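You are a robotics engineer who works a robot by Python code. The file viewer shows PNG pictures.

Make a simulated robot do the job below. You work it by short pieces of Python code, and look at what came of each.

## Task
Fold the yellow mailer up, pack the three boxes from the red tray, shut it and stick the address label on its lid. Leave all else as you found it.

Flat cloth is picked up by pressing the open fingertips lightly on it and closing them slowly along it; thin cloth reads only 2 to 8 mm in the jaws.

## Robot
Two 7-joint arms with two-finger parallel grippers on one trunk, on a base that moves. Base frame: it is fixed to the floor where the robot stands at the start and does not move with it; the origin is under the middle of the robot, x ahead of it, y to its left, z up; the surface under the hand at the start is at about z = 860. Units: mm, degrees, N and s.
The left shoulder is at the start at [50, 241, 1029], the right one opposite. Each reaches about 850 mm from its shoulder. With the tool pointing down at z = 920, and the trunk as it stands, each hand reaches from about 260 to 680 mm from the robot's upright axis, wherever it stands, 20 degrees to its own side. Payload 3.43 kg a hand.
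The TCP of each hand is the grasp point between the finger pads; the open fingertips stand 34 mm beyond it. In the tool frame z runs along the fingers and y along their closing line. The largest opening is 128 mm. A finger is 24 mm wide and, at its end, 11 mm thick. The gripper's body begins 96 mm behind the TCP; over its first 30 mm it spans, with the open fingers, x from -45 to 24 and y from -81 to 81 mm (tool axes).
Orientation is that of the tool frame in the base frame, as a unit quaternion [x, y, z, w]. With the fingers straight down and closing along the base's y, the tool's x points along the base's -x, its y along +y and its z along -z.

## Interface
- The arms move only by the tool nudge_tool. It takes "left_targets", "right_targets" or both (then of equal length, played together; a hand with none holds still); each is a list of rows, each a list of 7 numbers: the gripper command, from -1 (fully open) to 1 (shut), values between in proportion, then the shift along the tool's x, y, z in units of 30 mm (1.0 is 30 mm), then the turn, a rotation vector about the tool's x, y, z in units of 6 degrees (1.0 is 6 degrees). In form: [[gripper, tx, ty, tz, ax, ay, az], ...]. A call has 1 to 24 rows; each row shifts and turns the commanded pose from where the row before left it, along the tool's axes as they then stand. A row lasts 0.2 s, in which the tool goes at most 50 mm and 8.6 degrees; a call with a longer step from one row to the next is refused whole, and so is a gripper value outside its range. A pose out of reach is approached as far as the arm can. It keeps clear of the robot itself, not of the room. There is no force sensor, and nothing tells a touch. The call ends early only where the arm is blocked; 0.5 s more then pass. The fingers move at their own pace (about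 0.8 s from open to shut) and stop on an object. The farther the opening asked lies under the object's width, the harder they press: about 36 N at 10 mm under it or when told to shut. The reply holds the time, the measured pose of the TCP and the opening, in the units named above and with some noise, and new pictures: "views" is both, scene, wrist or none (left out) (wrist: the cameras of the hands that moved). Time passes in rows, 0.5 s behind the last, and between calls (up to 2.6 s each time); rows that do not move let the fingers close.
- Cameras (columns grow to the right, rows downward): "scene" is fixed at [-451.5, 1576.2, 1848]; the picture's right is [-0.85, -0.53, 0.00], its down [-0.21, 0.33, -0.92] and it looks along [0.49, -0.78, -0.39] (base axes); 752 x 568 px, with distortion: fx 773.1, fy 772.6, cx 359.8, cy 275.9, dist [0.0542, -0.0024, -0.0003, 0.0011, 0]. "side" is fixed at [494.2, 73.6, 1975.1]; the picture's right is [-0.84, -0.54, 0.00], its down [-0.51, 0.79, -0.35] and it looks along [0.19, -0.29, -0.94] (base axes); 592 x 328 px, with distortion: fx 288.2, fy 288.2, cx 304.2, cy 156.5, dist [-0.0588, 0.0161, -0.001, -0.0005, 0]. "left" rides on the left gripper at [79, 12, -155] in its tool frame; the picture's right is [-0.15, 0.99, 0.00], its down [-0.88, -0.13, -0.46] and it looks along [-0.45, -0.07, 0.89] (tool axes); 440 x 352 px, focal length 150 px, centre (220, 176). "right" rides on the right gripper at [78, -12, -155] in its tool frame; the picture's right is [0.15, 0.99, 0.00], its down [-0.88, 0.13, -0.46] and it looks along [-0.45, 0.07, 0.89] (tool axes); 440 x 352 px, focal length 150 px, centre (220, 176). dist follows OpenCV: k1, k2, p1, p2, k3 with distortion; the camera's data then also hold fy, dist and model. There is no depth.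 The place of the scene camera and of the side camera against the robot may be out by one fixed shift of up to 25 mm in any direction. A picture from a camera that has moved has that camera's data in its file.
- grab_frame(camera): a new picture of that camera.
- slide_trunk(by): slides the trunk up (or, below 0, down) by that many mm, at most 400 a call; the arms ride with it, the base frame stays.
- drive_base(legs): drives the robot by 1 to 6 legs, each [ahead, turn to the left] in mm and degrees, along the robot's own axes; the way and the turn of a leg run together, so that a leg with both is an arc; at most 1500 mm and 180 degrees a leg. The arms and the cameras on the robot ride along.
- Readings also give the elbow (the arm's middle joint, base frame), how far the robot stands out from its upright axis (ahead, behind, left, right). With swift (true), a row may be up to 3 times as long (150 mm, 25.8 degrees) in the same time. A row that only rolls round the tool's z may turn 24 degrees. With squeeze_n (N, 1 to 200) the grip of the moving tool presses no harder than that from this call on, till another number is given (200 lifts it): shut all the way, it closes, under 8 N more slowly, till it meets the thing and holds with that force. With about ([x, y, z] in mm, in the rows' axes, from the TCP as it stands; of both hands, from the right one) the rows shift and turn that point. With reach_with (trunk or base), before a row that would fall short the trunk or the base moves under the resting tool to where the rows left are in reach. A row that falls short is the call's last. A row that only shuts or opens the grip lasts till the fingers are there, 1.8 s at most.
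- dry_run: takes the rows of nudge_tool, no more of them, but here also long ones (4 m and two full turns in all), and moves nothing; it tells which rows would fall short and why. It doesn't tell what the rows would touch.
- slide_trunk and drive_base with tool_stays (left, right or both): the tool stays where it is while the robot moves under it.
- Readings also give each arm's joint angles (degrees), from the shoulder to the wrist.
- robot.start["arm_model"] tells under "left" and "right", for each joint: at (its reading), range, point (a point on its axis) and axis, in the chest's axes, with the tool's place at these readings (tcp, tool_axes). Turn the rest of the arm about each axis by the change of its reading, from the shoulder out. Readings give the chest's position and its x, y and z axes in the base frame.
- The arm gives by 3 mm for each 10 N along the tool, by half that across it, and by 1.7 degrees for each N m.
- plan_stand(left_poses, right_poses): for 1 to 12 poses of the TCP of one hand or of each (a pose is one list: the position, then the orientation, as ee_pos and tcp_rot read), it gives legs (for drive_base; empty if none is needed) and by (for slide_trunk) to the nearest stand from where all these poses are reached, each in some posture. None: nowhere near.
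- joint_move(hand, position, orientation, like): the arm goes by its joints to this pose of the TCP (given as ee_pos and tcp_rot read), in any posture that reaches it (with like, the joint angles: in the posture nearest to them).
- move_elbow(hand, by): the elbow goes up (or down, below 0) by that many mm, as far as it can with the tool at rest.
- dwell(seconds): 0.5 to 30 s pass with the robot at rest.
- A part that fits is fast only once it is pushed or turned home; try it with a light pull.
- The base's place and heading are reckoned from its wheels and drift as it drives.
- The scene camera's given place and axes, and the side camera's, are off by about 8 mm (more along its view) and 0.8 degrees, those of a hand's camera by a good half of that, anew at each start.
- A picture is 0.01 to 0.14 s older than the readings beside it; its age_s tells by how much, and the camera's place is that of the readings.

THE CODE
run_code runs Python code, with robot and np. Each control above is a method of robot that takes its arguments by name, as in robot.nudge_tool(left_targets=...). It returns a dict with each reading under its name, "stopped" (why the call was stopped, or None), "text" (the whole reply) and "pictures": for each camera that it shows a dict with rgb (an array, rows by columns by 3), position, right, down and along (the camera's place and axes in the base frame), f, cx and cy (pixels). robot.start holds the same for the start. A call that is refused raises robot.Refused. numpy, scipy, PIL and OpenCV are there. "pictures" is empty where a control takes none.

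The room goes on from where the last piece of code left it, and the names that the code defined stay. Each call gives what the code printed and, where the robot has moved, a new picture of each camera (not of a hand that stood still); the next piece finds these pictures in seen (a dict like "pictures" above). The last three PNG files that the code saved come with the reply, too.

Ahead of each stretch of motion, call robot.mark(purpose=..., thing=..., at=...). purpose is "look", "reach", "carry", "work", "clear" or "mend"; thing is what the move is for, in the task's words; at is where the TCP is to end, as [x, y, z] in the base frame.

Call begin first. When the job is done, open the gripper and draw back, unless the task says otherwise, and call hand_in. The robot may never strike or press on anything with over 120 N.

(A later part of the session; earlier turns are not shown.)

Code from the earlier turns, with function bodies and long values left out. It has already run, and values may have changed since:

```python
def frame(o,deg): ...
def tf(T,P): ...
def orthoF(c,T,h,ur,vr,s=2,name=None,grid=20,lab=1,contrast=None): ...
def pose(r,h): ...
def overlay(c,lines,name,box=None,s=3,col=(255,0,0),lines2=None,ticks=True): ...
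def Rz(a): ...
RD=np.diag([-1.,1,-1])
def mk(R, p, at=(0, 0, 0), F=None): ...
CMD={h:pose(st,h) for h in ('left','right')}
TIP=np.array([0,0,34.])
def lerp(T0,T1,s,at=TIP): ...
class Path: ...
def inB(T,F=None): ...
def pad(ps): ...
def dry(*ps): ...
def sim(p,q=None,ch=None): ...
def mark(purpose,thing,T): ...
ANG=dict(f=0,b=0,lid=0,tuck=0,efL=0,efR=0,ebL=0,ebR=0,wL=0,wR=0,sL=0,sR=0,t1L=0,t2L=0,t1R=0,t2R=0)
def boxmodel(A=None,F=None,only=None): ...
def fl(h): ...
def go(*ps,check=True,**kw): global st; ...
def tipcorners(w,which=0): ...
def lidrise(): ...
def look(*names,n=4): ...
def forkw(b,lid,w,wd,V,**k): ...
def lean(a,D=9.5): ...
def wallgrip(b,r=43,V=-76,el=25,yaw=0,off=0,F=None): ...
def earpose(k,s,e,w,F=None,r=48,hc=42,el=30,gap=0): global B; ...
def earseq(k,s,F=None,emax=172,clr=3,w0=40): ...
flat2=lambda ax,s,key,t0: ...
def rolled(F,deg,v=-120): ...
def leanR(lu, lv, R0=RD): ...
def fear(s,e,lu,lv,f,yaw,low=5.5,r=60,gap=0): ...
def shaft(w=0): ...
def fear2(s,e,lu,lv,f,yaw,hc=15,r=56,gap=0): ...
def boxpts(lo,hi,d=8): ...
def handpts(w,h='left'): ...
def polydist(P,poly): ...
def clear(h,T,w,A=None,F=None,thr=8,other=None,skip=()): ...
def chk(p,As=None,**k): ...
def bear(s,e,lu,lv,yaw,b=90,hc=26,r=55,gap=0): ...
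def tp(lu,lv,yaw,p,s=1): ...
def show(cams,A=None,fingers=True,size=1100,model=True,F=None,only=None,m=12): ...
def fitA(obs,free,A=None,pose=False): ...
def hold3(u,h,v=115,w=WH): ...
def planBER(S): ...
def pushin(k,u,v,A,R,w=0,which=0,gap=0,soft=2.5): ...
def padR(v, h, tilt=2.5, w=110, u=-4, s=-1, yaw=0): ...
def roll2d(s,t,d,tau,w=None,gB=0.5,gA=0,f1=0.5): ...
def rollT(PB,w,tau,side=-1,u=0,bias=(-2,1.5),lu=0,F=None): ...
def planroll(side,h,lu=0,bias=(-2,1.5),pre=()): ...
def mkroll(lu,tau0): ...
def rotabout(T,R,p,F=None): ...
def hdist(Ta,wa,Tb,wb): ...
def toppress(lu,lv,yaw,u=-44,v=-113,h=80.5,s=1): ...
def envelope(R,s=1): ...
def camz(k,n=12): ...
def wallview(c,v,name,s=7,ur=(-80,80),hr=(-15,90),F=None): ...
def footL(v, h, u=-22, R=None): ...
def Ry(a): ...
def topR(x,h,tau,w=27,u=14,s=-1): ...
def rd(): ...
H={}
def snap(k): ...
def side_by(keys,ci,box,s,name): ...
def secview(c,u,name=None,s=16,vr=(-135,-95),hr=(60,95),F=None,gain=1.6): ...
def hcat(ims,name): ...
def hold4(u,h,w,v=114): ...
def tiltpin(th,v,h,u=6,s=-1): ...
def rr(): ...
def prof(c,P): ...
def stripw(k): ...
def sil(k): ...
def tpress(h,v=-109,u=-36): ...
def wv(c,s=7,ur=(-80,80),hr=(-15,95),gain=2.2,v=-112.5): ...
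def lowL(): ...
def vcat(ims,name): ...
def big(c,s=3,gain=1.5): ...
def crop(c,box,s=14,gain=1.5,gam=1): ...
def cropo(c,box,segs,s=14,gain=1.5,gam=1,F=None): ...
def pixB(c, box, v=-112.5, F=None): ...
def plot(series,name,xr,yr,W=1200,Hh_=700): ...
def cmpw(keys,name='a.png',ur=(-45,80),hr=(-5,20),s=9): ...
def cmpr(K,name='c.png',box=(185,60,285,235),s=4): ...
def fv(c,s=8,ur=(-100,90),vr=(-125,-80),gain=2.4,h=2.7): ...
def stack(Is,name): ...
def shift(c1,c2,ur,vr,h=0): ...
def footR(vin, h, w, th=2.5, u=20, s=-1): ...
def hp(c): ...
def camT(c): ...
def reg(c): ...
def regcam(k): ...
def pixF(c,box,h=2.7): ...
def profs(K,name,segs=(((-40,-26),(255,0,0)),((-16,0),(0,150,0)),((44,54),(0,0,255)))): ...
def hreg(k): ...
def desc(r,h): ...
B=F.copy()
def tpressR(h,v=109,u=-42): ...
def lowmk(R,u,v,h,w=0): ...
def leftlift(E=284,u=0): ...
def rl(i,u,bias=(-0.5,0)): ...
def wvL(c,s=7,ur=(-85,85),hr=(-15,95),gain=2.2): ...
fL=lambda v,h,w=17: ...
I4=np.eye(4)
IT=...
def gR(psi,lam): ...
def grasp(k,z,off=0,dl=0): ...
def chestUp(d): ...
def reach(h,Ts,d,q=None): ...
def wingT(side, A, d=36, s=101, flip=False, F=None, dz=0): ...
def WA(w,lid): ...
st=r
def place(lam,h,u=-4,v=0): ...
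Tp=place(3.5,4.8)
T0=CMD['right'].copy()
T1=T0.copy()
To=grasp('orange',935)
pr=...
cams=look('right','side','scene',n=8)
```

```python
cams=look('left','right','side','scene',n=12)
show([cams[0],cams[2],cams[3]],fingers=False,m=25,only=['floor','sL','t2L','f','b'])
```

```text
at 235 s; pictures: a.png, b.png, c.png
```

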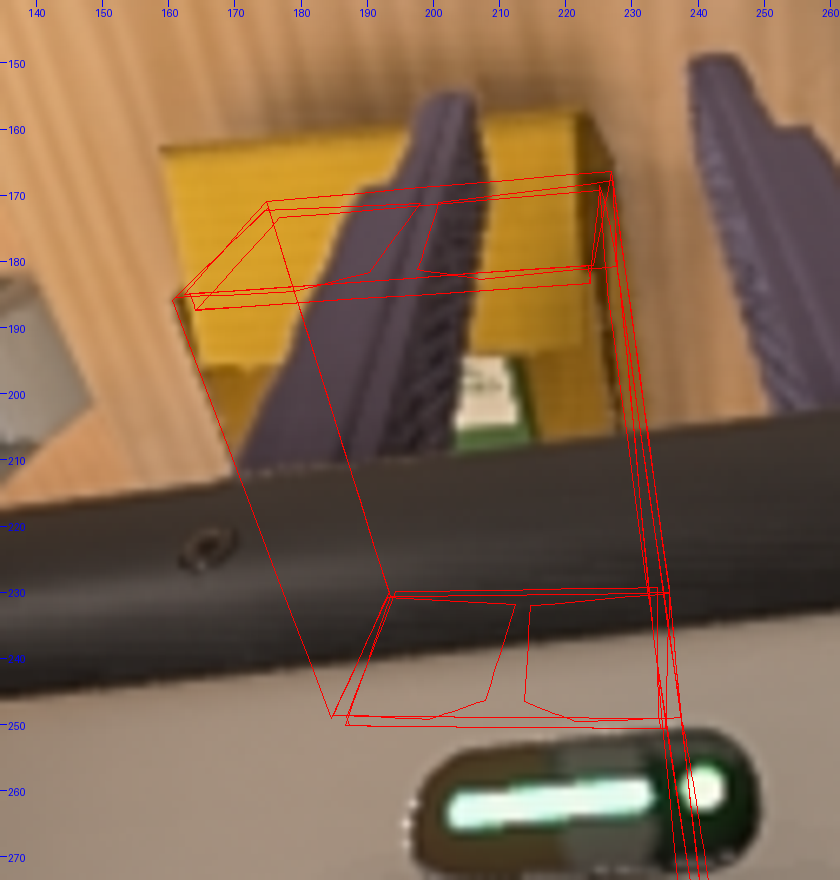

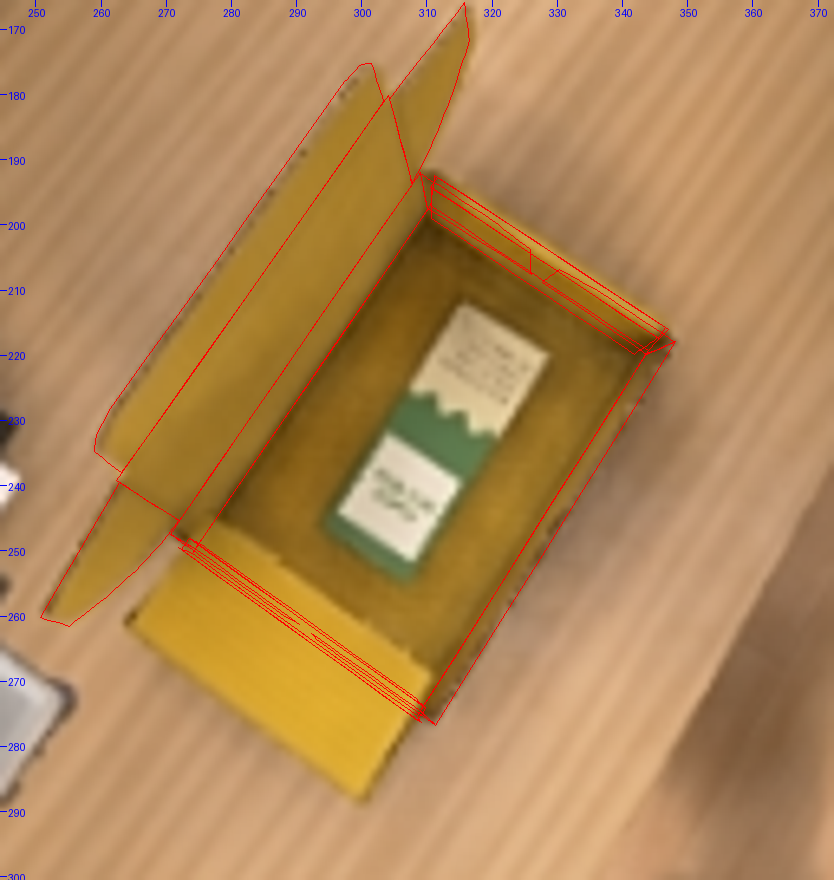

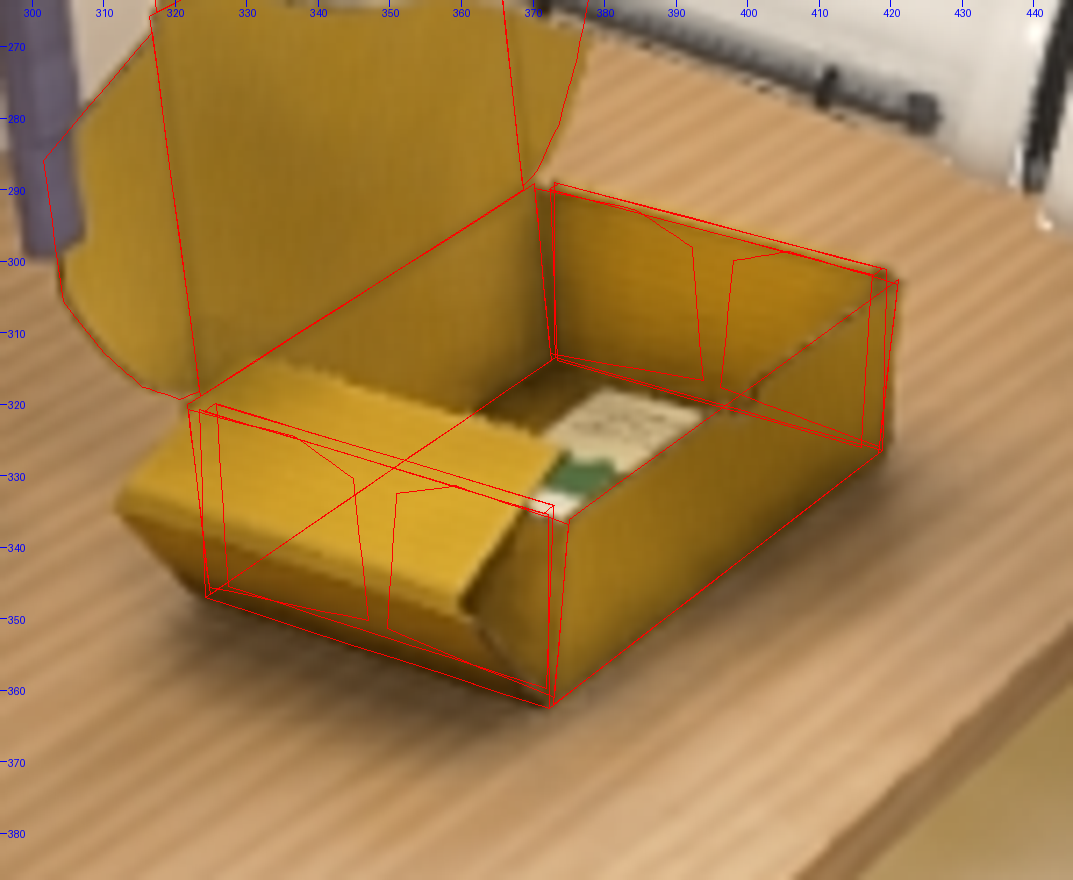

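```python
obs=[('a','sL',(-76,198),(161,150)),('a','sL',(76,198),(586,111)),('a','t2L',(-70.5,281),(202,368)),('a','t2L',(70.5,281),(582,346)),('a','floor',(76,120),(615,172)),
('b','sL',(76,198),(124,623)),('b','sL',(-76,198),(362,803)),('b','t2L',(-70.5,281),(433,674)),('b','t2L',(70.5,281),(218,517)),
('c','sL',(76,198),(113,503)),('c','sL',(-76,198),(461,608)),('c','t2L',(-70.5,281),(568,455)),('c','floor',(-76,120),(547,703)),('c','floor',(-76,-120),(890,447))]
a,F=fitA(obs,['sL','t2L'],A={'sL':48,'t1L':52,'t2L':52},pose=True);print(F[:3,3],np.degrees(np.arctan2(F[1,0],F[0,0])))
a['t1L']=52
show([cams[0],cams[2],cams[3]],A=a,F=F,fingers=False,m=25,only=['floor','sL','t2L','f','b'])
```

```text
{'sL': 50.6, 't2L': 59.1} [-0.58  0.02 -0.73] [ 0.8 -0.3 -0.3  0.2  0.4 -0.3  0.6  0.4 -0.1  0.2  0.1  0.5  0.   0.5  0.7  0.3 -0.9 -1.   0.7  0.1  0.7  1.1  0.2 -0.4 -0.2  0.8 -0.6  0.8]
[513.73 -31.44 859.68] -1.6220163341894387
at 235 s; pictures: a.png, b.png, c.png
```

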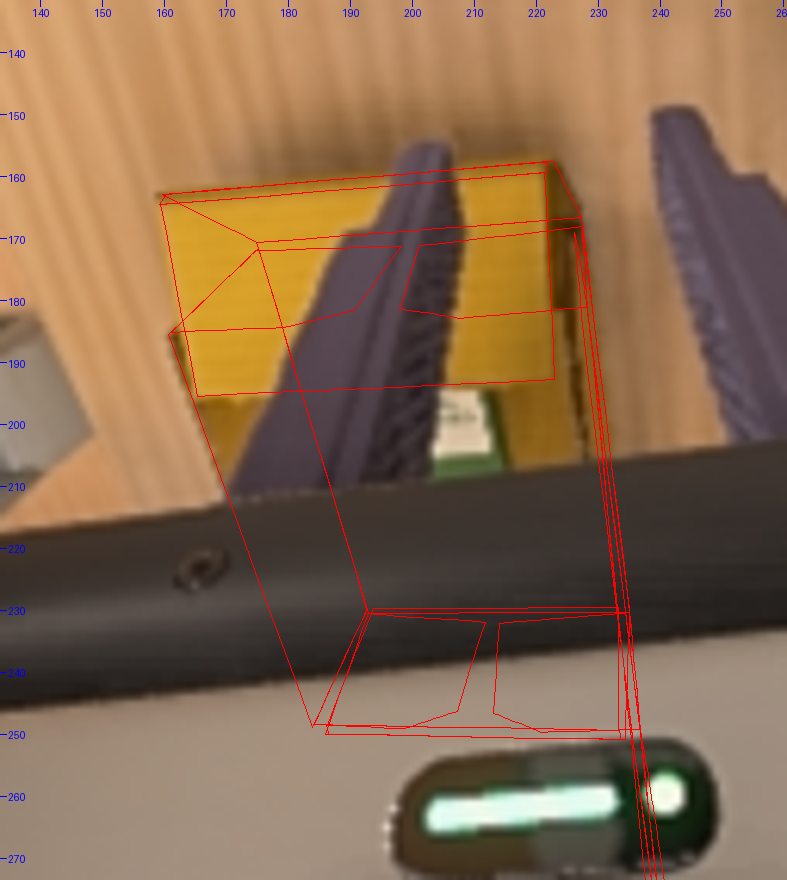

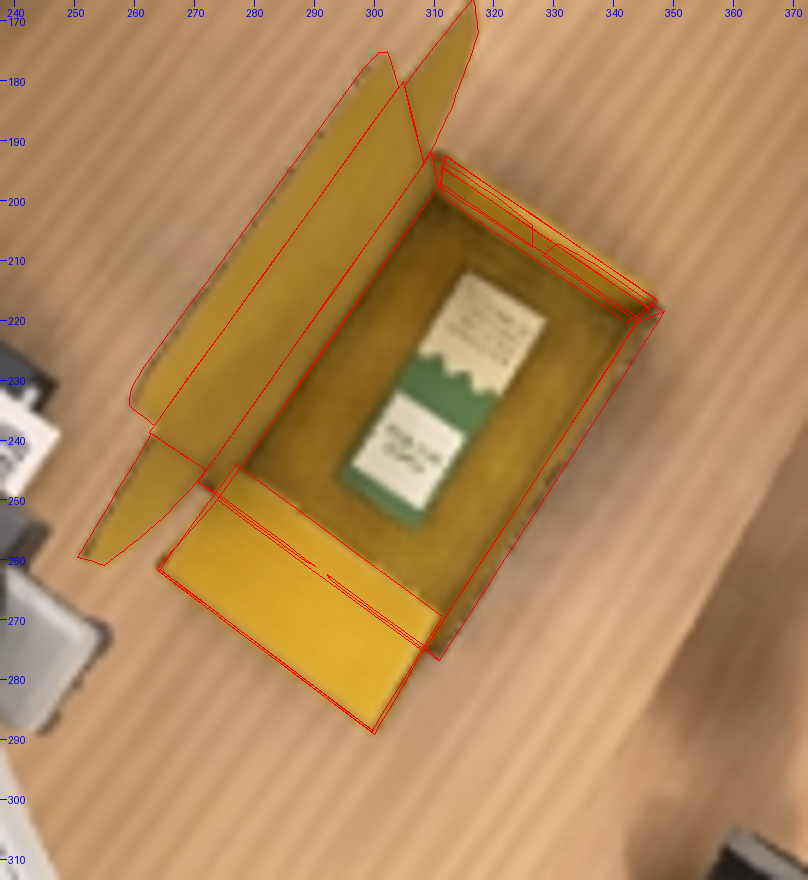

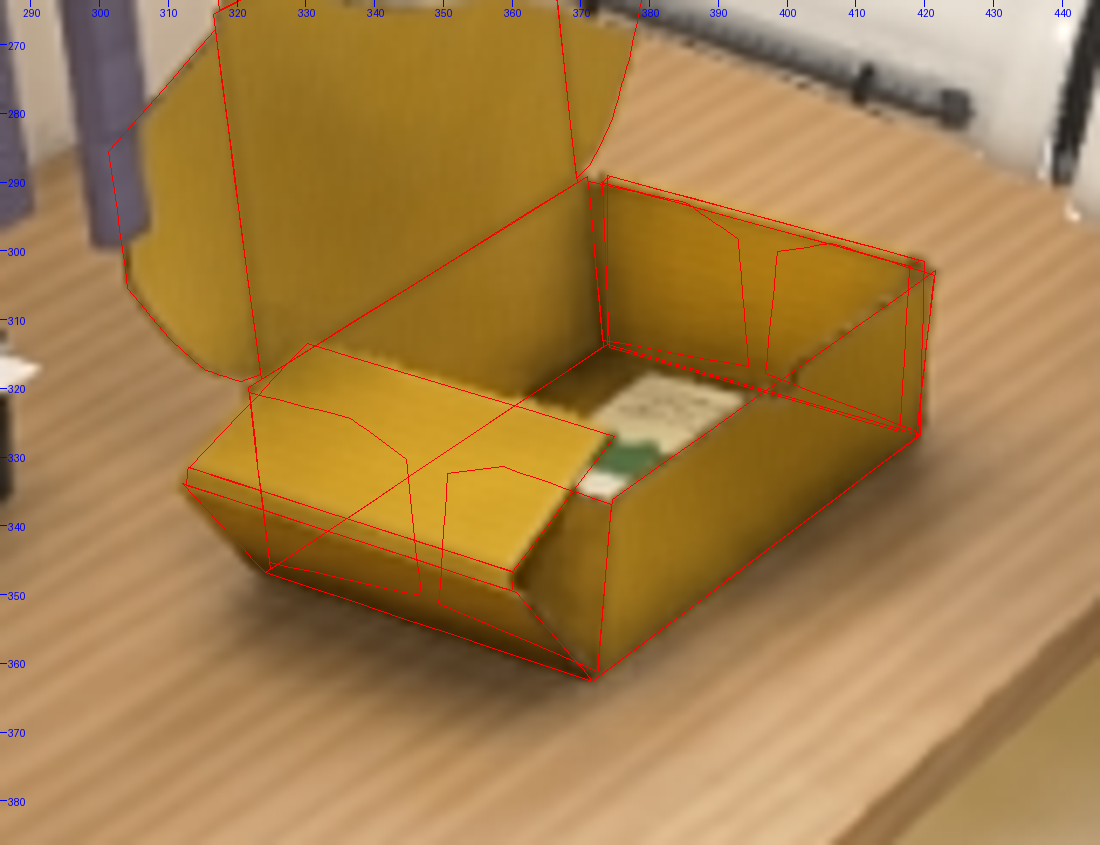

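```python
Bold=B.copy();B=F.copy();Bi=np.linalg.inv(B);ANG.update(a)
GC=tf(Bi@Bold,[-4.3,-3.5,0]);print(GC)
def gh(v,h): return mk(Rz(0.7)@gR(-90,-30),(GC[0]+0.8,v,h),TIP)
Th=gh(-21,3.5)
def s2d(s,r,gap=0):
    e=np.array([-np.cos(np.radians(s)),np.sin(np.radians(s))]);n=np.array([-e[1],e[0]])
    return np.array([-120,1.3])+r*e+(1.4+gap)*n
PRE=[(50.6,48,48,78,7),(60,47,47,77,0),(70,44,45,75,0),(80,41,42,73,0),(88,38,39,68,0)]
RS3=[(90,110,47,33),(90,126,53,26),(90,141,57,19),(90,155,58,12),(90,167,56,6),(90,175,54,2),(90,180,52,0)]
KL=[(rollT(s2d(s,r,g),w,tau,1,12,(0.7,0)),w,{'sL':s,'t1L':52,'t2L':53}) for s,r,tau,w,g in PRE]
for s,t,d,tau in RS3:
    PA,PB,w=roll2d(s,t,d,tau);KL.append((rollT(PB,w,tau,1,12,(0.7,0)),w,{'sL':s,'t1L':t/2,'t2L':t/2}))
for T,w,A in KL: print(np.round(tf(inB(T),[[0,w/2,34],[0,-w/2,34]])[:,1:]).tolist(),round(w),clear('left',T,w,A,other=(Th,57),thr=8,skip=('efL','ebL')),round(hdist(T,w,Th,57)))
print(clear('right',Th,57,thr=20))
TLf=footR(115,14,17,2.5,12,1)
def tpr(h,R,v=109,u=-42):
    Cn=(tipcorners(0)-TIP)@R.T;i=np.argsort(Cn[:,2])[:2];c=Cn[i[np.argmin(Cn[i,1])]]
    return mk(R,np.array([u,v,h])-c,TIP)
for nm,R in (('y',leanR(-24,-49,Rz(-114)@RD)),('x',leanR(-24,-49,Rz(-204)@RD)),('y2',leanR(-26,-53,Rz(-112)@RD))):
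    T=tpr(80,R);print(nm,tf(inB(T),tipcorners(0)).round(1).tolist(),round(hdist(TLf,17,T,0)),round(hdist(KL[-1][0],9,tpr(92,R),0)),clear('right',T,0,{'sL':90,'t1L':90,'t2L':90},other=(TLf,17),thr=15))
    print(reach('right',[mk(Rz(-130)@RD,(0,-250,130),TIP),Th,T],0)[0][1:])
```

```text
[-3.67 -3.57  0.  ]
[[156.0, 33.0], [104.0, 91.0]] 78 ['tip-sL 8', 'tip-t2L 0'] 137
[[144.0, 41.0], [91.0, 98.0]] 77 ['tip-sL 1', 'tip-t2L 5'] 130
[[136.0, 42.0], [83.0, 95.0]] 75 ['tip-sL 1'] 120
[[128.0, 41.0], [74.0, 90.0]] 73 ['tip-sL 1'] 110
[[122.0, 39.0], [69.0, 82.0]] 68 ['tip-sL 1'] 101
[[121.0, 34.0], [69.0, 68.0]] 62 ['tip-sL 1', 'tip-t2L 1'] 93
[[121.0, 27.0], [69.0, 52.0]] 57 ['tip-sL 1', 'tip-t2L 2'] 84
[[121.0, 22.0], [76.0, 38.0]] 48 ['tip-sL 1', 'tip-t2L 2'] 82
[[121.0, 21.0], [87.0, 28.0]] 35 ['tip-sL 1', 'tip-t2L 2'] 89
[[121.0, 23.0], [99.0, 25.0]] 23 ['tip-sL 1', 'tip-t2L 2', 'shaft-sL 5', 'shaft-t1L 8', 'shaft-t2L 6'] 80
[[121.0, 25.0], [106.0, 26.0]] 15 ['tip-sL 1', 'tip-t2L 2', 'shaft-sL 2', 'shaft-t1L 4', 'shaft-t2L 4'] 71
[[121.0, 27.0], [111.0, 27.0]] 10 ['tip-sL 1', 'tip-t2L 2', 'shaft-sL 1', 'shaft-t1L 1', 'shaft-t2L 2'] 67
['tip-floor 0', 'tip-table -2', 'body-efR 18', 'body-ebR 18', 'body-sR 15', 'body-t1R 15', 'body-t2R 19']
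y [[-62.2, 117.6, 80.8], [-42.0, 109.0, 80.0], [-55.7, 131.2, 99.5], [-35.4, 122.6, 98.6]] 34 34 ['tip-efL 4', 'tip-sL 3', 'tip-t1L 1', 'tip-t2L 1']
[(51, 0, [74, 39, -90, 93, -84, 56, -41]), (27, 0, [67, 34, -85, 117, -127, 43, 25])]
x [[-58.1, 130.9, 98.0], [-64.1, 118.4, 80.9], [-36.0, 121.5, 97.1], [-42.0, 109.0, 80.0]] 35 36 ['tip-efL 4', 'tip-sL 3', 'tip-t1L 1', 'tip-t2L 2']
[(51, 0, [74, 39, -90, 93, -84, 56, -41]), (27, 0, [64, 34, -81, 117, -128, 45, 113])]
y2 [[-62.5, 117.0, 80.6], [-42.0, 109.0, 80.0], [-57.0, 129.7, 100.2], [-36.5, 121.7, 99.6]] 35 36 ['tip-efL 4', 'tip-sL 3', 'tip-t1L 1', 'tip-t2L 1']
[(51, 0, [74, 39, -90, 93, -84, 56, -41]), (26, 0, [62, 36, -82, 118, -129, 39, 20])]
at 235 s; pictures: none, as the robot has not moved
```

```python
T0=rollT(s2d(50.6,48,8),86,48,1,12,(0.7,0))
def back(T,d): return T@frame([0,0,-d],0)
pl=Path('left').via([mk(leanR(0,12,Rz(-55)@RD),(55,228,165),TIP),back(T0,55),T0],w=86,v=26,a=6.5)
Tgr=gh(-3.5,11.5)
pr=Path('right').via([mk(Rz(-172)@RD,(-22,-470,122),TIP),mk(gR(-108,-18),(-8,-190,140),TIP),back(Tgr,110),back(Tgr,14)],w=76,v=44,a=8).to(Tgr,n=1)
print(len(pl.P),len(pr.P));pad([pl,pr])
for i in range(len(pl.P)):
    (Tl,wl),(Tr,wr)=pl.P[i],pr.P[i]
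    print(i,np.round(tf(inB(Tl),TIP)),round(wl),clear('left',Tl,wl,other=(Tr,wr),thr=12),'|',np.round(tf(inB(Tr),TIP)),round(wr),clear('right',Tr,wr,other=(Tl,wl),thr=14))
sim(pl);sim(pr);dry(pl,pr)
```

```text
17 17
0 [ 87. 213. 176.] 46 [] | [ -19. -515.   94.] 78 []
1 [ 80. 216. 174.] 49 [] | [ -20. -483.  109.] 78 []
2 [ 73. 219. 171.] 51 [] | [ -20. -450.  117.] 78 []
3 [ 67. 221. 168.] 54 [] | [ -19. -418.  123.] 78 []
4 [ 61. 221. 164.] 56 [] | [ -18. -385.  127.] 77 []
5 [ 55. 219. 159.] 59 [] | [ -16. -352.  129.] 77 []
6 [ 50. 216. 154.] 61 [] | [ -14. -320.  132.] 77 []
7 [ 45. 212. 149.] 64 [] | [ -13. -286.  133.] 77 []
8 [ 40. 207. 143.] 66 [] | [ -11. -252.  134.] 77 []
9 [ 36. 202. 137.] 69 [] | [  -9. -217.  134.] 77 []
10 [ 32. 196. 130.] 71 [] | [  -8. -180.  132.] 77 []
11 [ 27. 190. 124.] 74 [] | [  -6. -139.  127.] 76 []
12 [ 23. 183. 117.] 76 [] | [ -4. -96. 115.] 76 []
13 [ 19. 175. 108.] 79 [] | [ -3. -59.  93.] 76 []
14 [ 15. 165.  98.] 81 [] | [ -3. -32.  60.] 76 []
15 [ 12. 147.  81.] 84 ['tip-sL 11'] | [ -3. -10.  24.] 76 []
16 [ 12. 128.  64.] 86 ['tip-sL 9', 'tip-t2L 5'] | [-3. -3. 12.] 76 ['tip-floor 4', 'tip-table 6']
[(16, 0), (19, 0), (21, 0), (23, 0), (25, 0), (27, 0), (29, 0), (31, 0), (32, 0), (34, 0), (36, 0), (39, 0), (42, 0), (40, 0), (39, 0), (40, 0), (42, 0)] [ 70.  48. -82.  86. 122. -59.  20.]
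[(25, 0), (24, 0), (23, 0), (24, 0), (26, 0), (28, 0), (29, 0), (32, 0), (34, 0), (36, 0), (38, 0), (40, 0), (42, 0), (45, 0), (47, 0), (50, 0), (51, 0)] [ 75.  36. -90.  93. -84.  57. -39.]
17 rows: every row is in reach
at 235 s; pictures: scene, side
```

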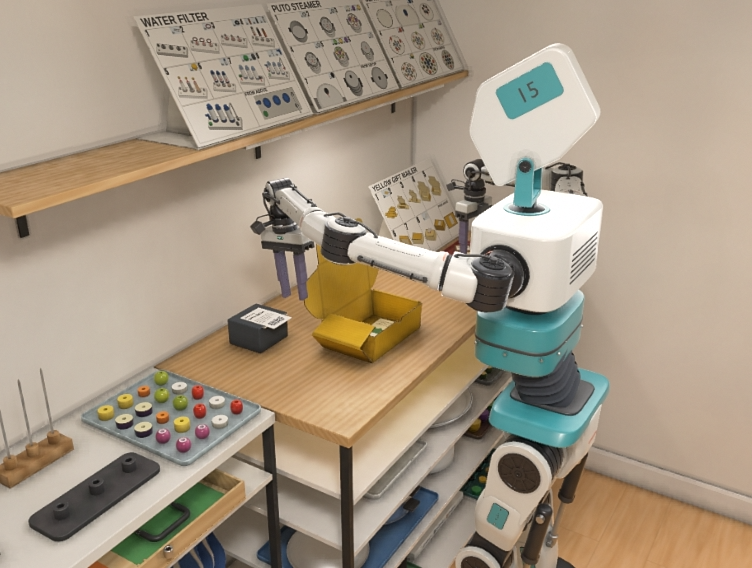

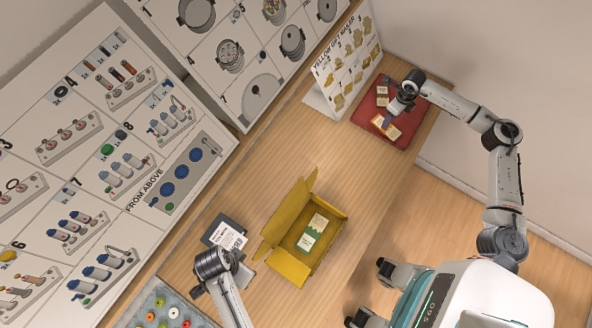

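```python
pr.wait(2,w=45).to(gh(-12,14),n=1).to(gh(-21,12),n=1).to(Th,n=2)
mark('mend','left wall of the yellow mailer',T0)
r=go(pl,pr,squeeze_n=22);snap('M0')
cams=H['M0'][0]
show([cams[0],cams[1],cams[2]],m=25,only=['floor','sL','t2L','f','b'])
```

```text
23 rows: every row is in reach
t 241.8 stopped None chest [27.4, -0.2, 1219.3] [33.8, 1.8, 0.1]
left tipB [ 12.3 129.8  63.9] err(B) [ 0.4  1.4 -0.4] rot [-0.2  0.1 -0.1] w 86.5 q [76, 49, -90, 85, 128, -56, 17]
right tipB [ -3.6 -17.5   9.5] err(B) [-0.6  3.2  5.8] rot [ 0.2  0.6 -0.2] w 56.5 q [77, 38, -93, 92, -80, 55, -42]
at 242 s; pictures: scene, right, left, side, a.png, b.png, c.png
```

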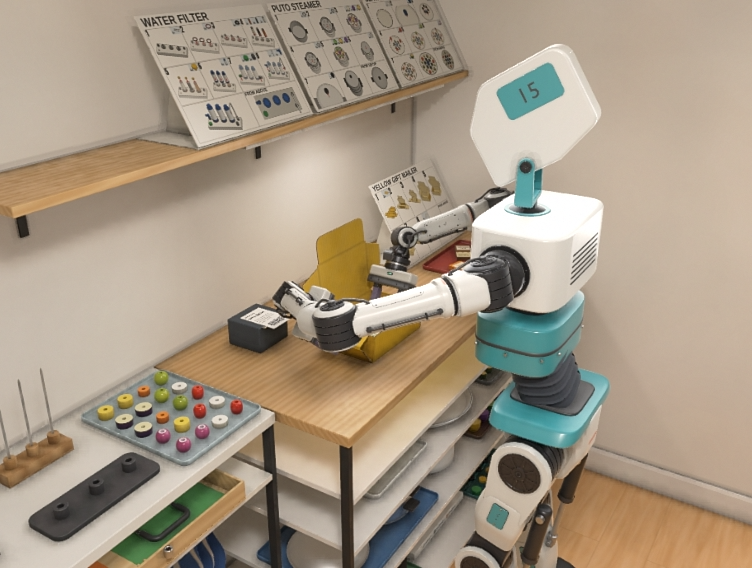

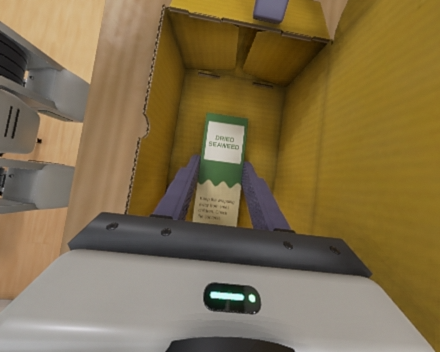

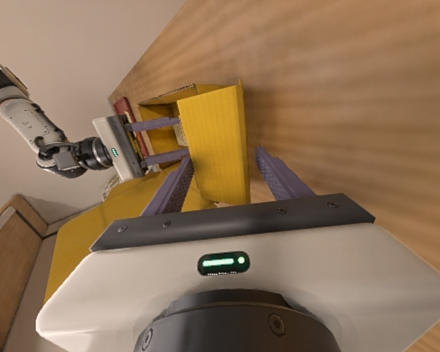

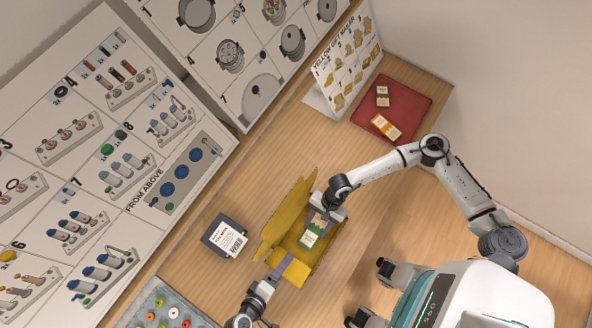

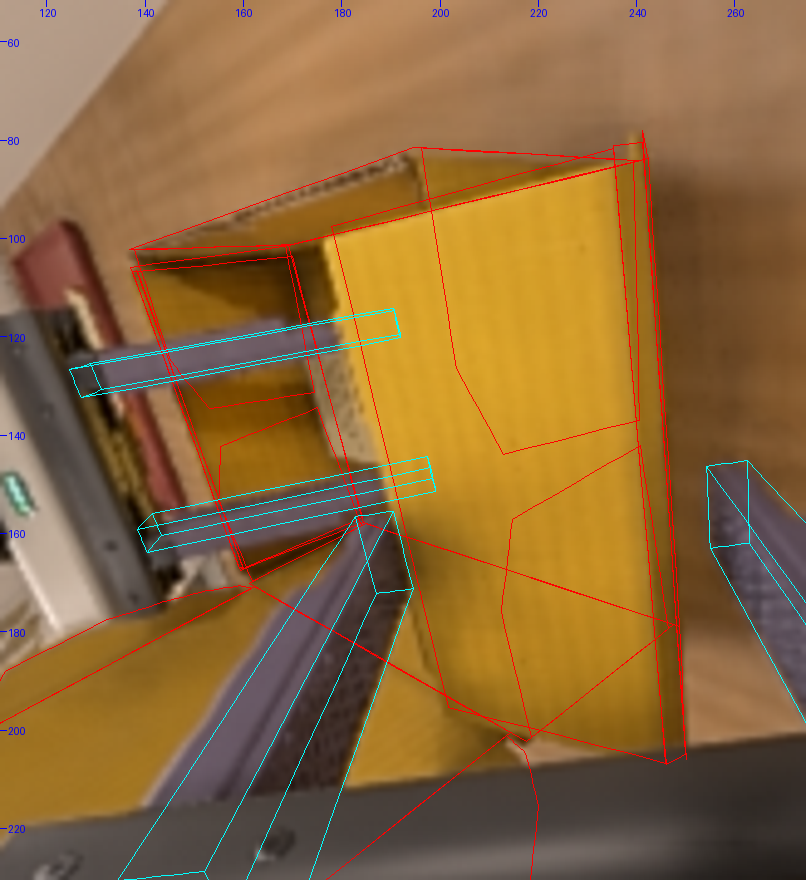

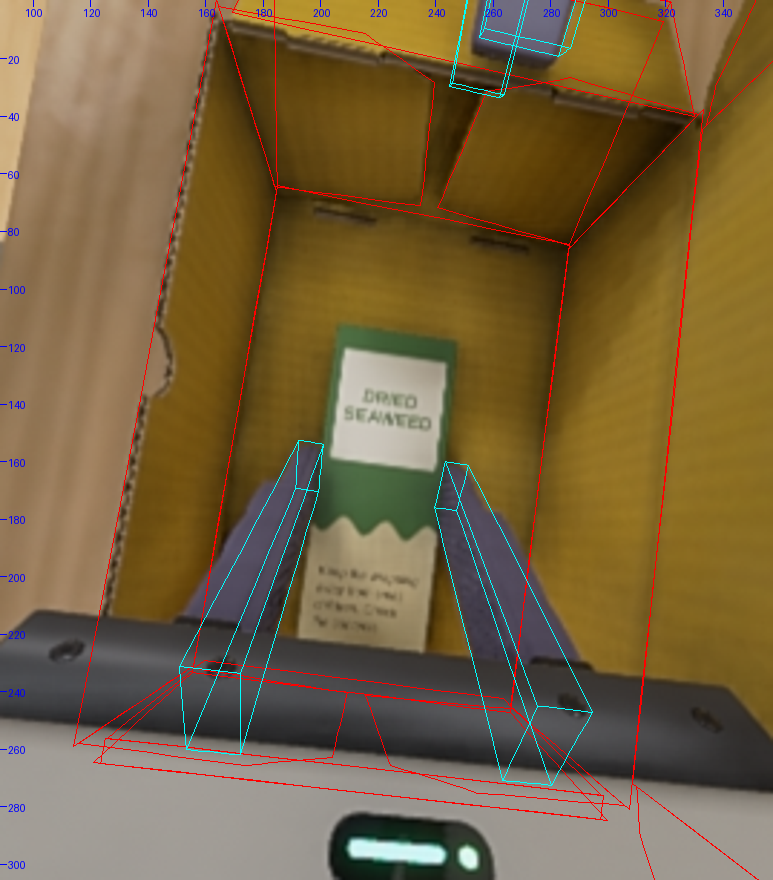

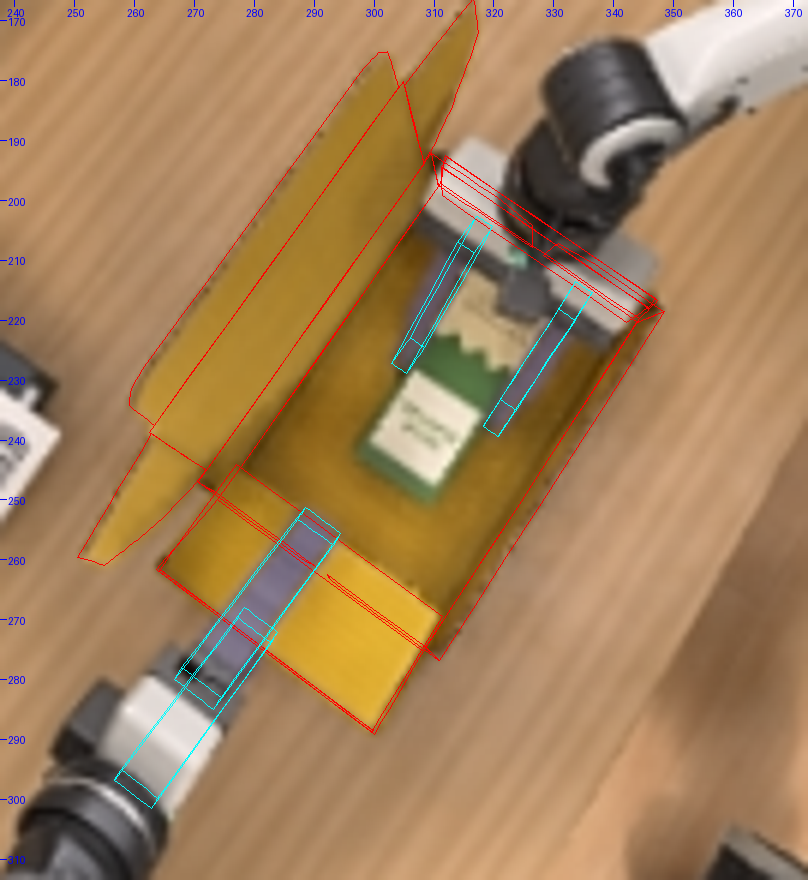

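```python
KL=[(rollT(s2d(s,r,g),w,tau,1,12,(1.5,0)),w) for s,r,tau,w,g in [(60,47,47,82,0),(70,44,45,78,0),(80,41,42,74,0),(88,38,39,68,0)]]
for s,t,d,tau in RS3:
    PA,PB,w=roll2d(s,t,d,tau);KL.append((rollT(PB,w,tau,1,12,(1.5,0)),w))
pa=Path('left')
for i,(T,w) in enumerate(KL): pa.to(T,w,v=12,a=5)
pa.wait(1,w=0);print(len(pa.P))
mark('mend','left wall of the yellow mailer',pa.P[-1][0])
r=go(pa,squeeze_n=28);snap('M1')
cams=H['M1'][0]
show([cams[0],cams[1]],A={'sL':90,'t1L':90,'t2L':90},m=25,only=['floor','sL','t2L','f','b'],model=False)
```

```text
18
18 rows: every row is in reach
t 246.1 stopped None chest [27.1, -0.7, 1215.9] [33.8, 1.8, 0.1]
left tipB [ 13.1 116.4  27. ] err(B) [1.2 1.1 0. ] rot [ 0.   0.1 -0.1] w 8.7 q [98, 19, -113, 83, 101, -71, 59]
right tipB [ -3.2 -17.9   9.4] err(B) [-0.2  2.8  5.7] rot [ 0.3  0.6 -0.3] w 56.5 q [78, 38, -93, 93, -80, 55, -42]
at 246 s; pictures: scene, left, side, a.png, b.png
```

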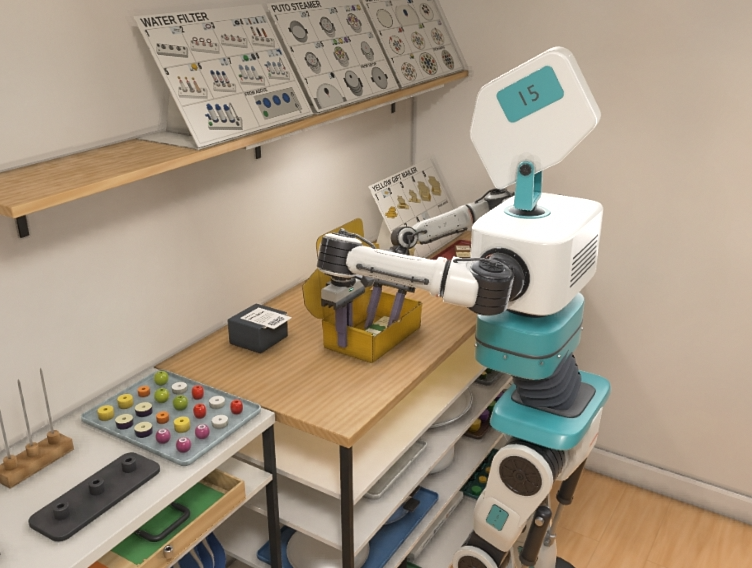

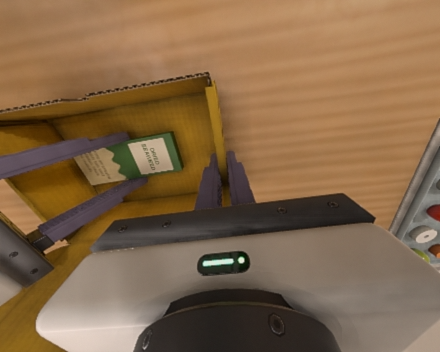

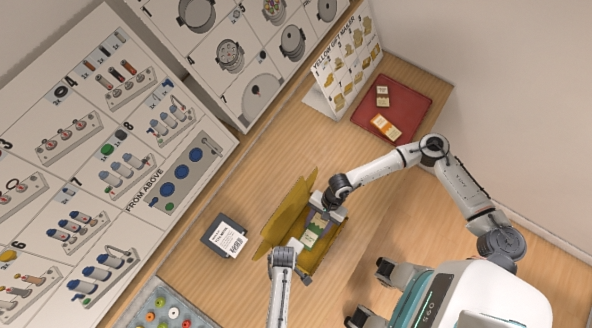

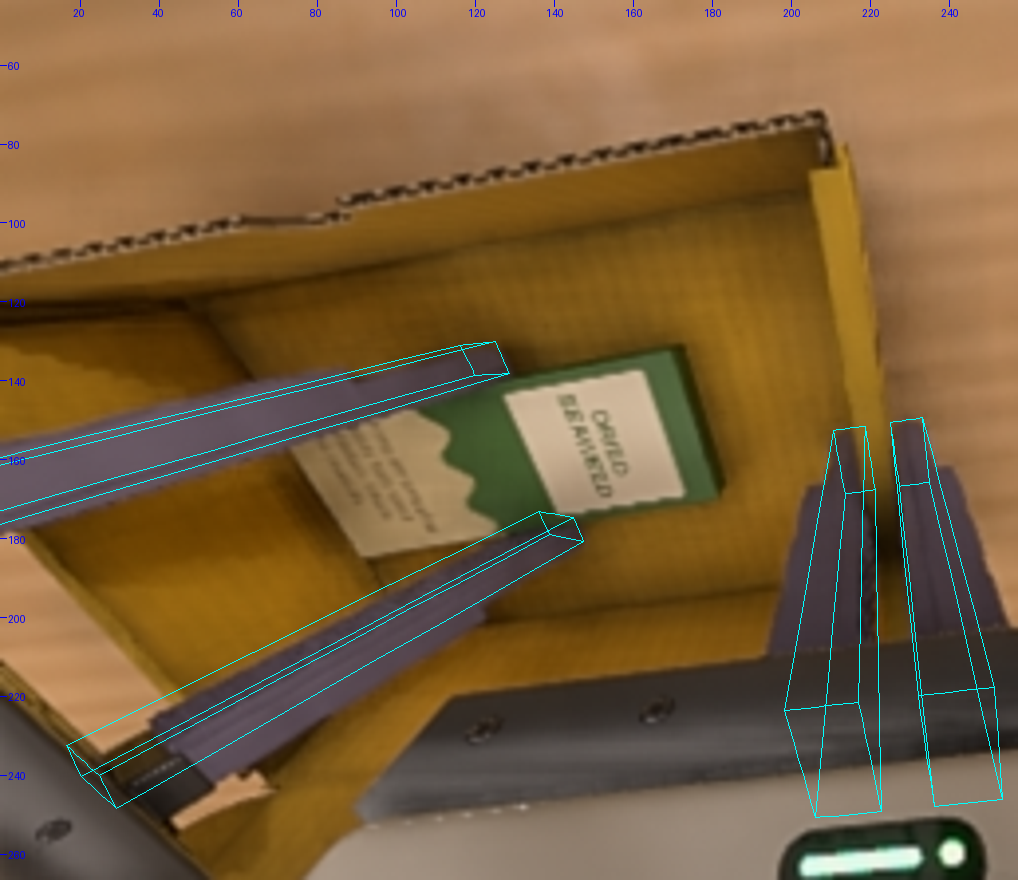

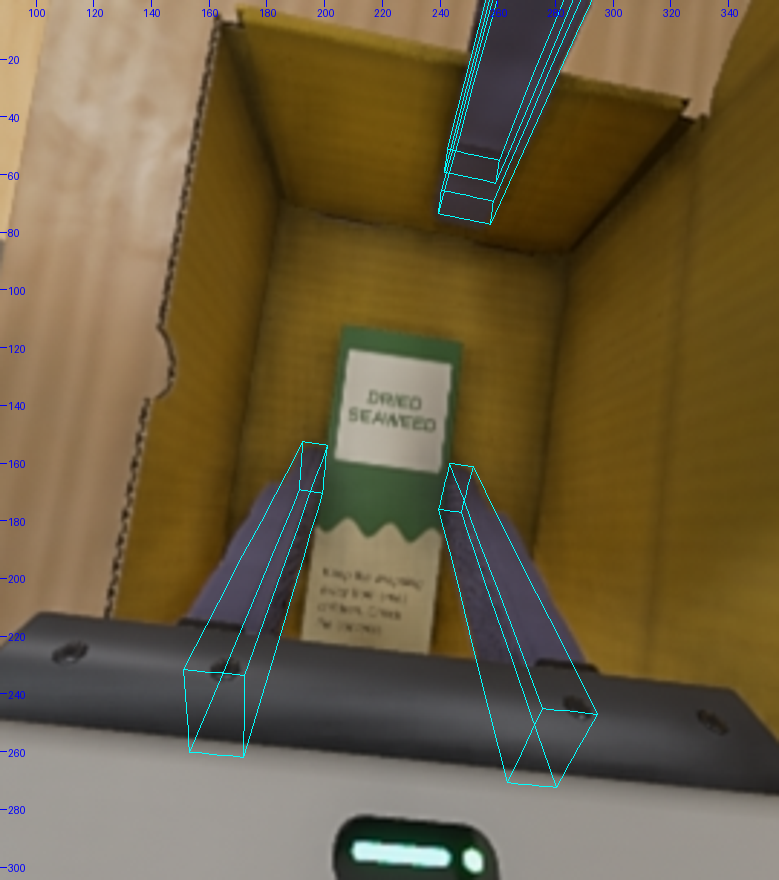

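```python
ANG.update(sL=90,t1L=90,t2L=90)
Ry_=leanR(-24,-49,Rz(-114)@RD)
tpR=lambda h,v=105,u=-40: tpr(h,Ry_,v,u)
pr=Path('right').to(gh(-21,12),w=70,n=1).to(back(gh(-21,12),32),w=70,n=1);n0=len(pr.P)
pr.via([mk(leanR(-6,-34,Rz(-95)@RD),(-14,-20,105),TIP),mk(leanR(-20,-46,Rz(-110)@RD),(-42,70,122),TIP),tpR(91)],v=26,a=6)
for j,i in enumerate(range(n0,len(pr.P))): pr.P[i]=(pr.P[i][0],max(0,70-18*(j+1)))
chk(pr,thr=14);sim(pr);print([round(hdist(CMD['left'],9,T,w)) for T,w in pr.P])
mark('reach','top of the left wall of the yellow mailer',pr.P[-1][0])
r=go(pr,squeeze_n=200);snap('M2')
cams=H['M2'][0]
overlay(cams[0],[],'a.png',(130,50,280,220),6,lines2=fl('right'));overlay(cams[1],[],'b.png',(60,0,400,240),3)
print(tf(inB(pose(st,'right')),tipcorners(0)))
```

```text
0 [-3, -21, 12] 70 ['tip-floor 5', 'tip-table 6']
1 [-3, -37, 40] 70 []
2 [-7, -31, 64] 52 []
3 [-12, -21, 87] 34 []
4 [-19, -3, 104] 16 []
5 [-27, 20, 113] 0 []
6 [-34, 45, 116] 0 ['tip-HAND 24']
7 [-40, 69, 117] 0 ['tip-HAND 25', 'shaft-HAND 18']
8 [-44, 93, 111] 0 []
9 [-47, 116, 101] 0 ['tip-t1L 13', 'tip-t2L 13']
[(51, 0), (49, 0), (44, 0), (40, 0), (35, 0), (31, 0), (28, 0), (26, 0), (25, 0), (26, 0)] [  74.   35.  -89.  118. -124.   41.   27.]
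[66, 88, 99, 85, 61, 39, 24, 18, 26, 33]
10 rows: every row is in reach
t 248.7 stopped None chest [28.0, -0.9, 1217.6] [33.8, 1.8, 0.1]
left tipB [ 13.5 117.   27.7] err(B) [1.6 1.7 0.7] rot [ 0.   0.1 -0.1] w 8.8 q [98, 19, -113, 83, 101, -71, 59]
right tipB [-47.7 119.2  98.8] err(B) [-0.9  3.3 -1.7] rot [-0.1 -0.5 -0.2] w 0.0 q [75, 34, -90, 118, -125, 40, 29]
[[-61.13 116.57  89.93]
 [-40.88 108.02  89.16]
 [-54.59 130.39 108.43]
 [-34.33 121.84 107.66]]
at 249 s; pictures: scene, right, side, a.png, b.png
```

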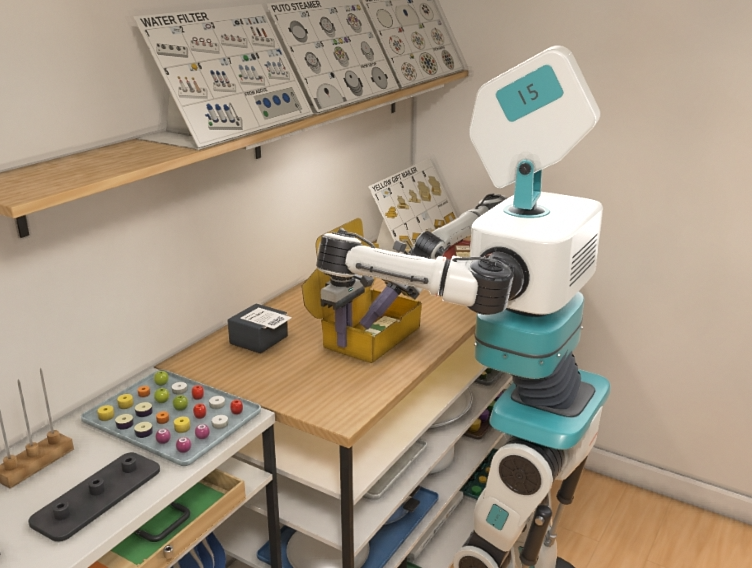

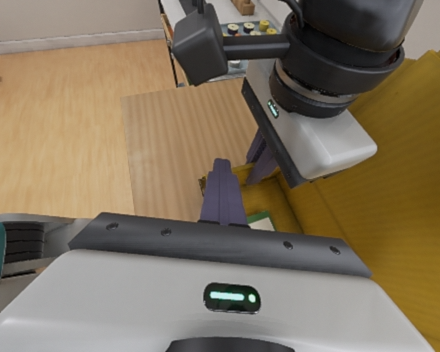

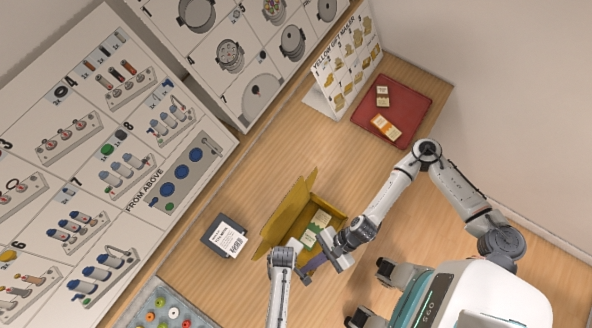

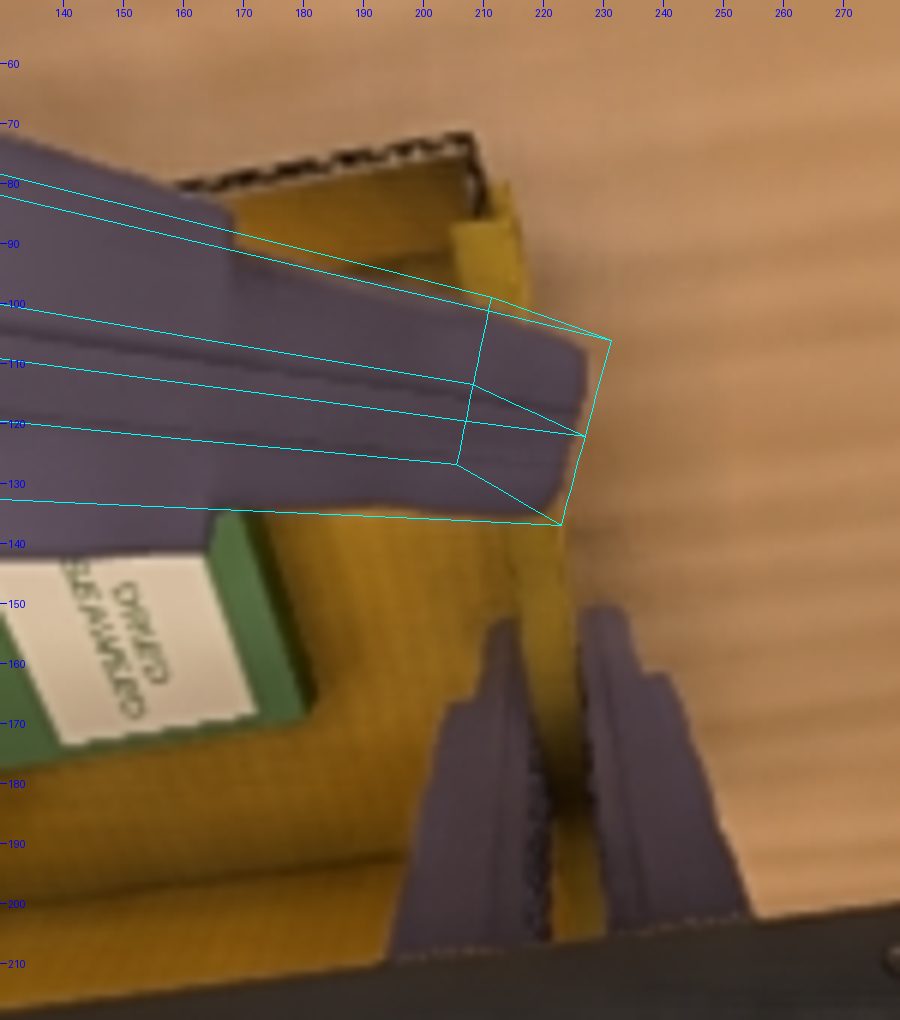

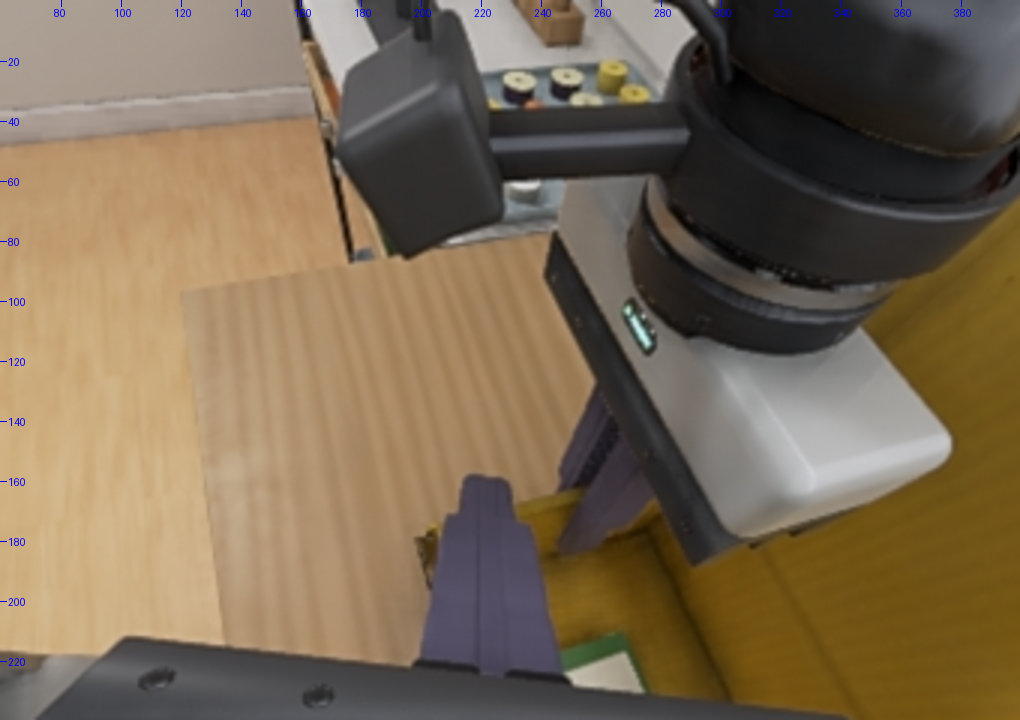

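```python
tpR=lambda h,v=106.5,u=-40: tpr(h,Ry_,v,u)
fL=lambda v,h,w=17:footR(v,h,w,2.5,12,1)
def lowR():
    T=inB(pose(st,'right'));TL=inB(pose(st,'left'));print('R err',np.round(T[:3,3]-inB(CMD['right'])[:3,3],1),'low',tf(T,tipcorners(0))[:,2].min().round(1),'L pad',tf(TL,[0,-st['left_gripper_width']/2,34]).round(1))
mark('work','left inner wall of the yellow mailer: seat its tabs',tpR(69))
pr=Path('right').to(tpR(77),n=3).wait(2).to(tpR(69),n=4)
pl=Path('left').wait(3).to(fL(113.5,25),n=2,w=17).to(fL(114,18),n=4)
go(pl,pr,check=False,squeeze_n=200);lowR();snap('M3')
go(Path('left').to(fL(109.5,15),n=4),check=False);lowR();snap('M4')
go(Path('left').to(fL(115.5,12),n=3).wait(1),check=False);lowR();snap('M5')
side_by(['M3','M4','M5'],0,(180,60,260,215),5,'a.png');side_by(['M3','M4','M5'],1,(190,145,300,220),4,'b.png')
```

```text
t 250.8 stopped None chest [26.5, -1.3, 1221.6] [33.8, 1.8, 0.1]
left tipB [ 12.6 121.3  19.5] err(B) [ 0.7 -1.3  1.1] rot [-0.1  0.2 -0.2] w 16.8 q [97, 17, -114, 82, 99, -72, 60]
right tipB [-47.4 120.4  90.1] err(B) [-0.6  2.2 10.7] rot [ 0.4  1.5 -0.5] w 0.0 q [71, 35, -91, 117, -129, 37, 28]
R err [-0.6  2.2 10.7] low 80.2 L pad [ 12.6 112.9  19.1]
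t 251.9 stopped None chest [26.5, -1.2, 1221.5] [33.8, 1.8, 0.1]
left tipB [ 13.8 118.9  16.1] err(B) [1.9 0.9 0.7] rot [-0.1  0.  -0.2] w 16.7 q [97, 17, -114, 81, 99, -72, 60]
right tipB [-47.3 120.2  90.1] err(B) [-0.6  2.1 10.7] rot [ 0.2  1.5 -0.5] w 0.0 q [71, 35, -91, 117, -129, 37, 28]
R err [-0.6  2.1 10.7] low 80.2 L pad [ 13.9 110.6  15.7]
t 252.8 stopped None chest [26.5, -1.5, 1221.5] [33.8, 1.7, 0.1]
left tipB [ 12.9 122.5  14. ] err(B) [ 1.  -1.5  1.6] rot [ 0.1  0.  -0.1] w 16.8 q [96, 18, -114, 82, 99, -71, 60]
right tipB [-47.3 119.9  89.9] err(B) [-0.6  1.8 10.5] rot [ 0.2  1.5 -0.5] w 0.0 q [71, 35, -91, 117, -129, 37, 28]
R err [-0.6  1.8 10.5] low 80.0 L pad [ 12.9 114.1  13.6]
at 253 s; pictures: scene, right, left, side, a.png, b.png
```

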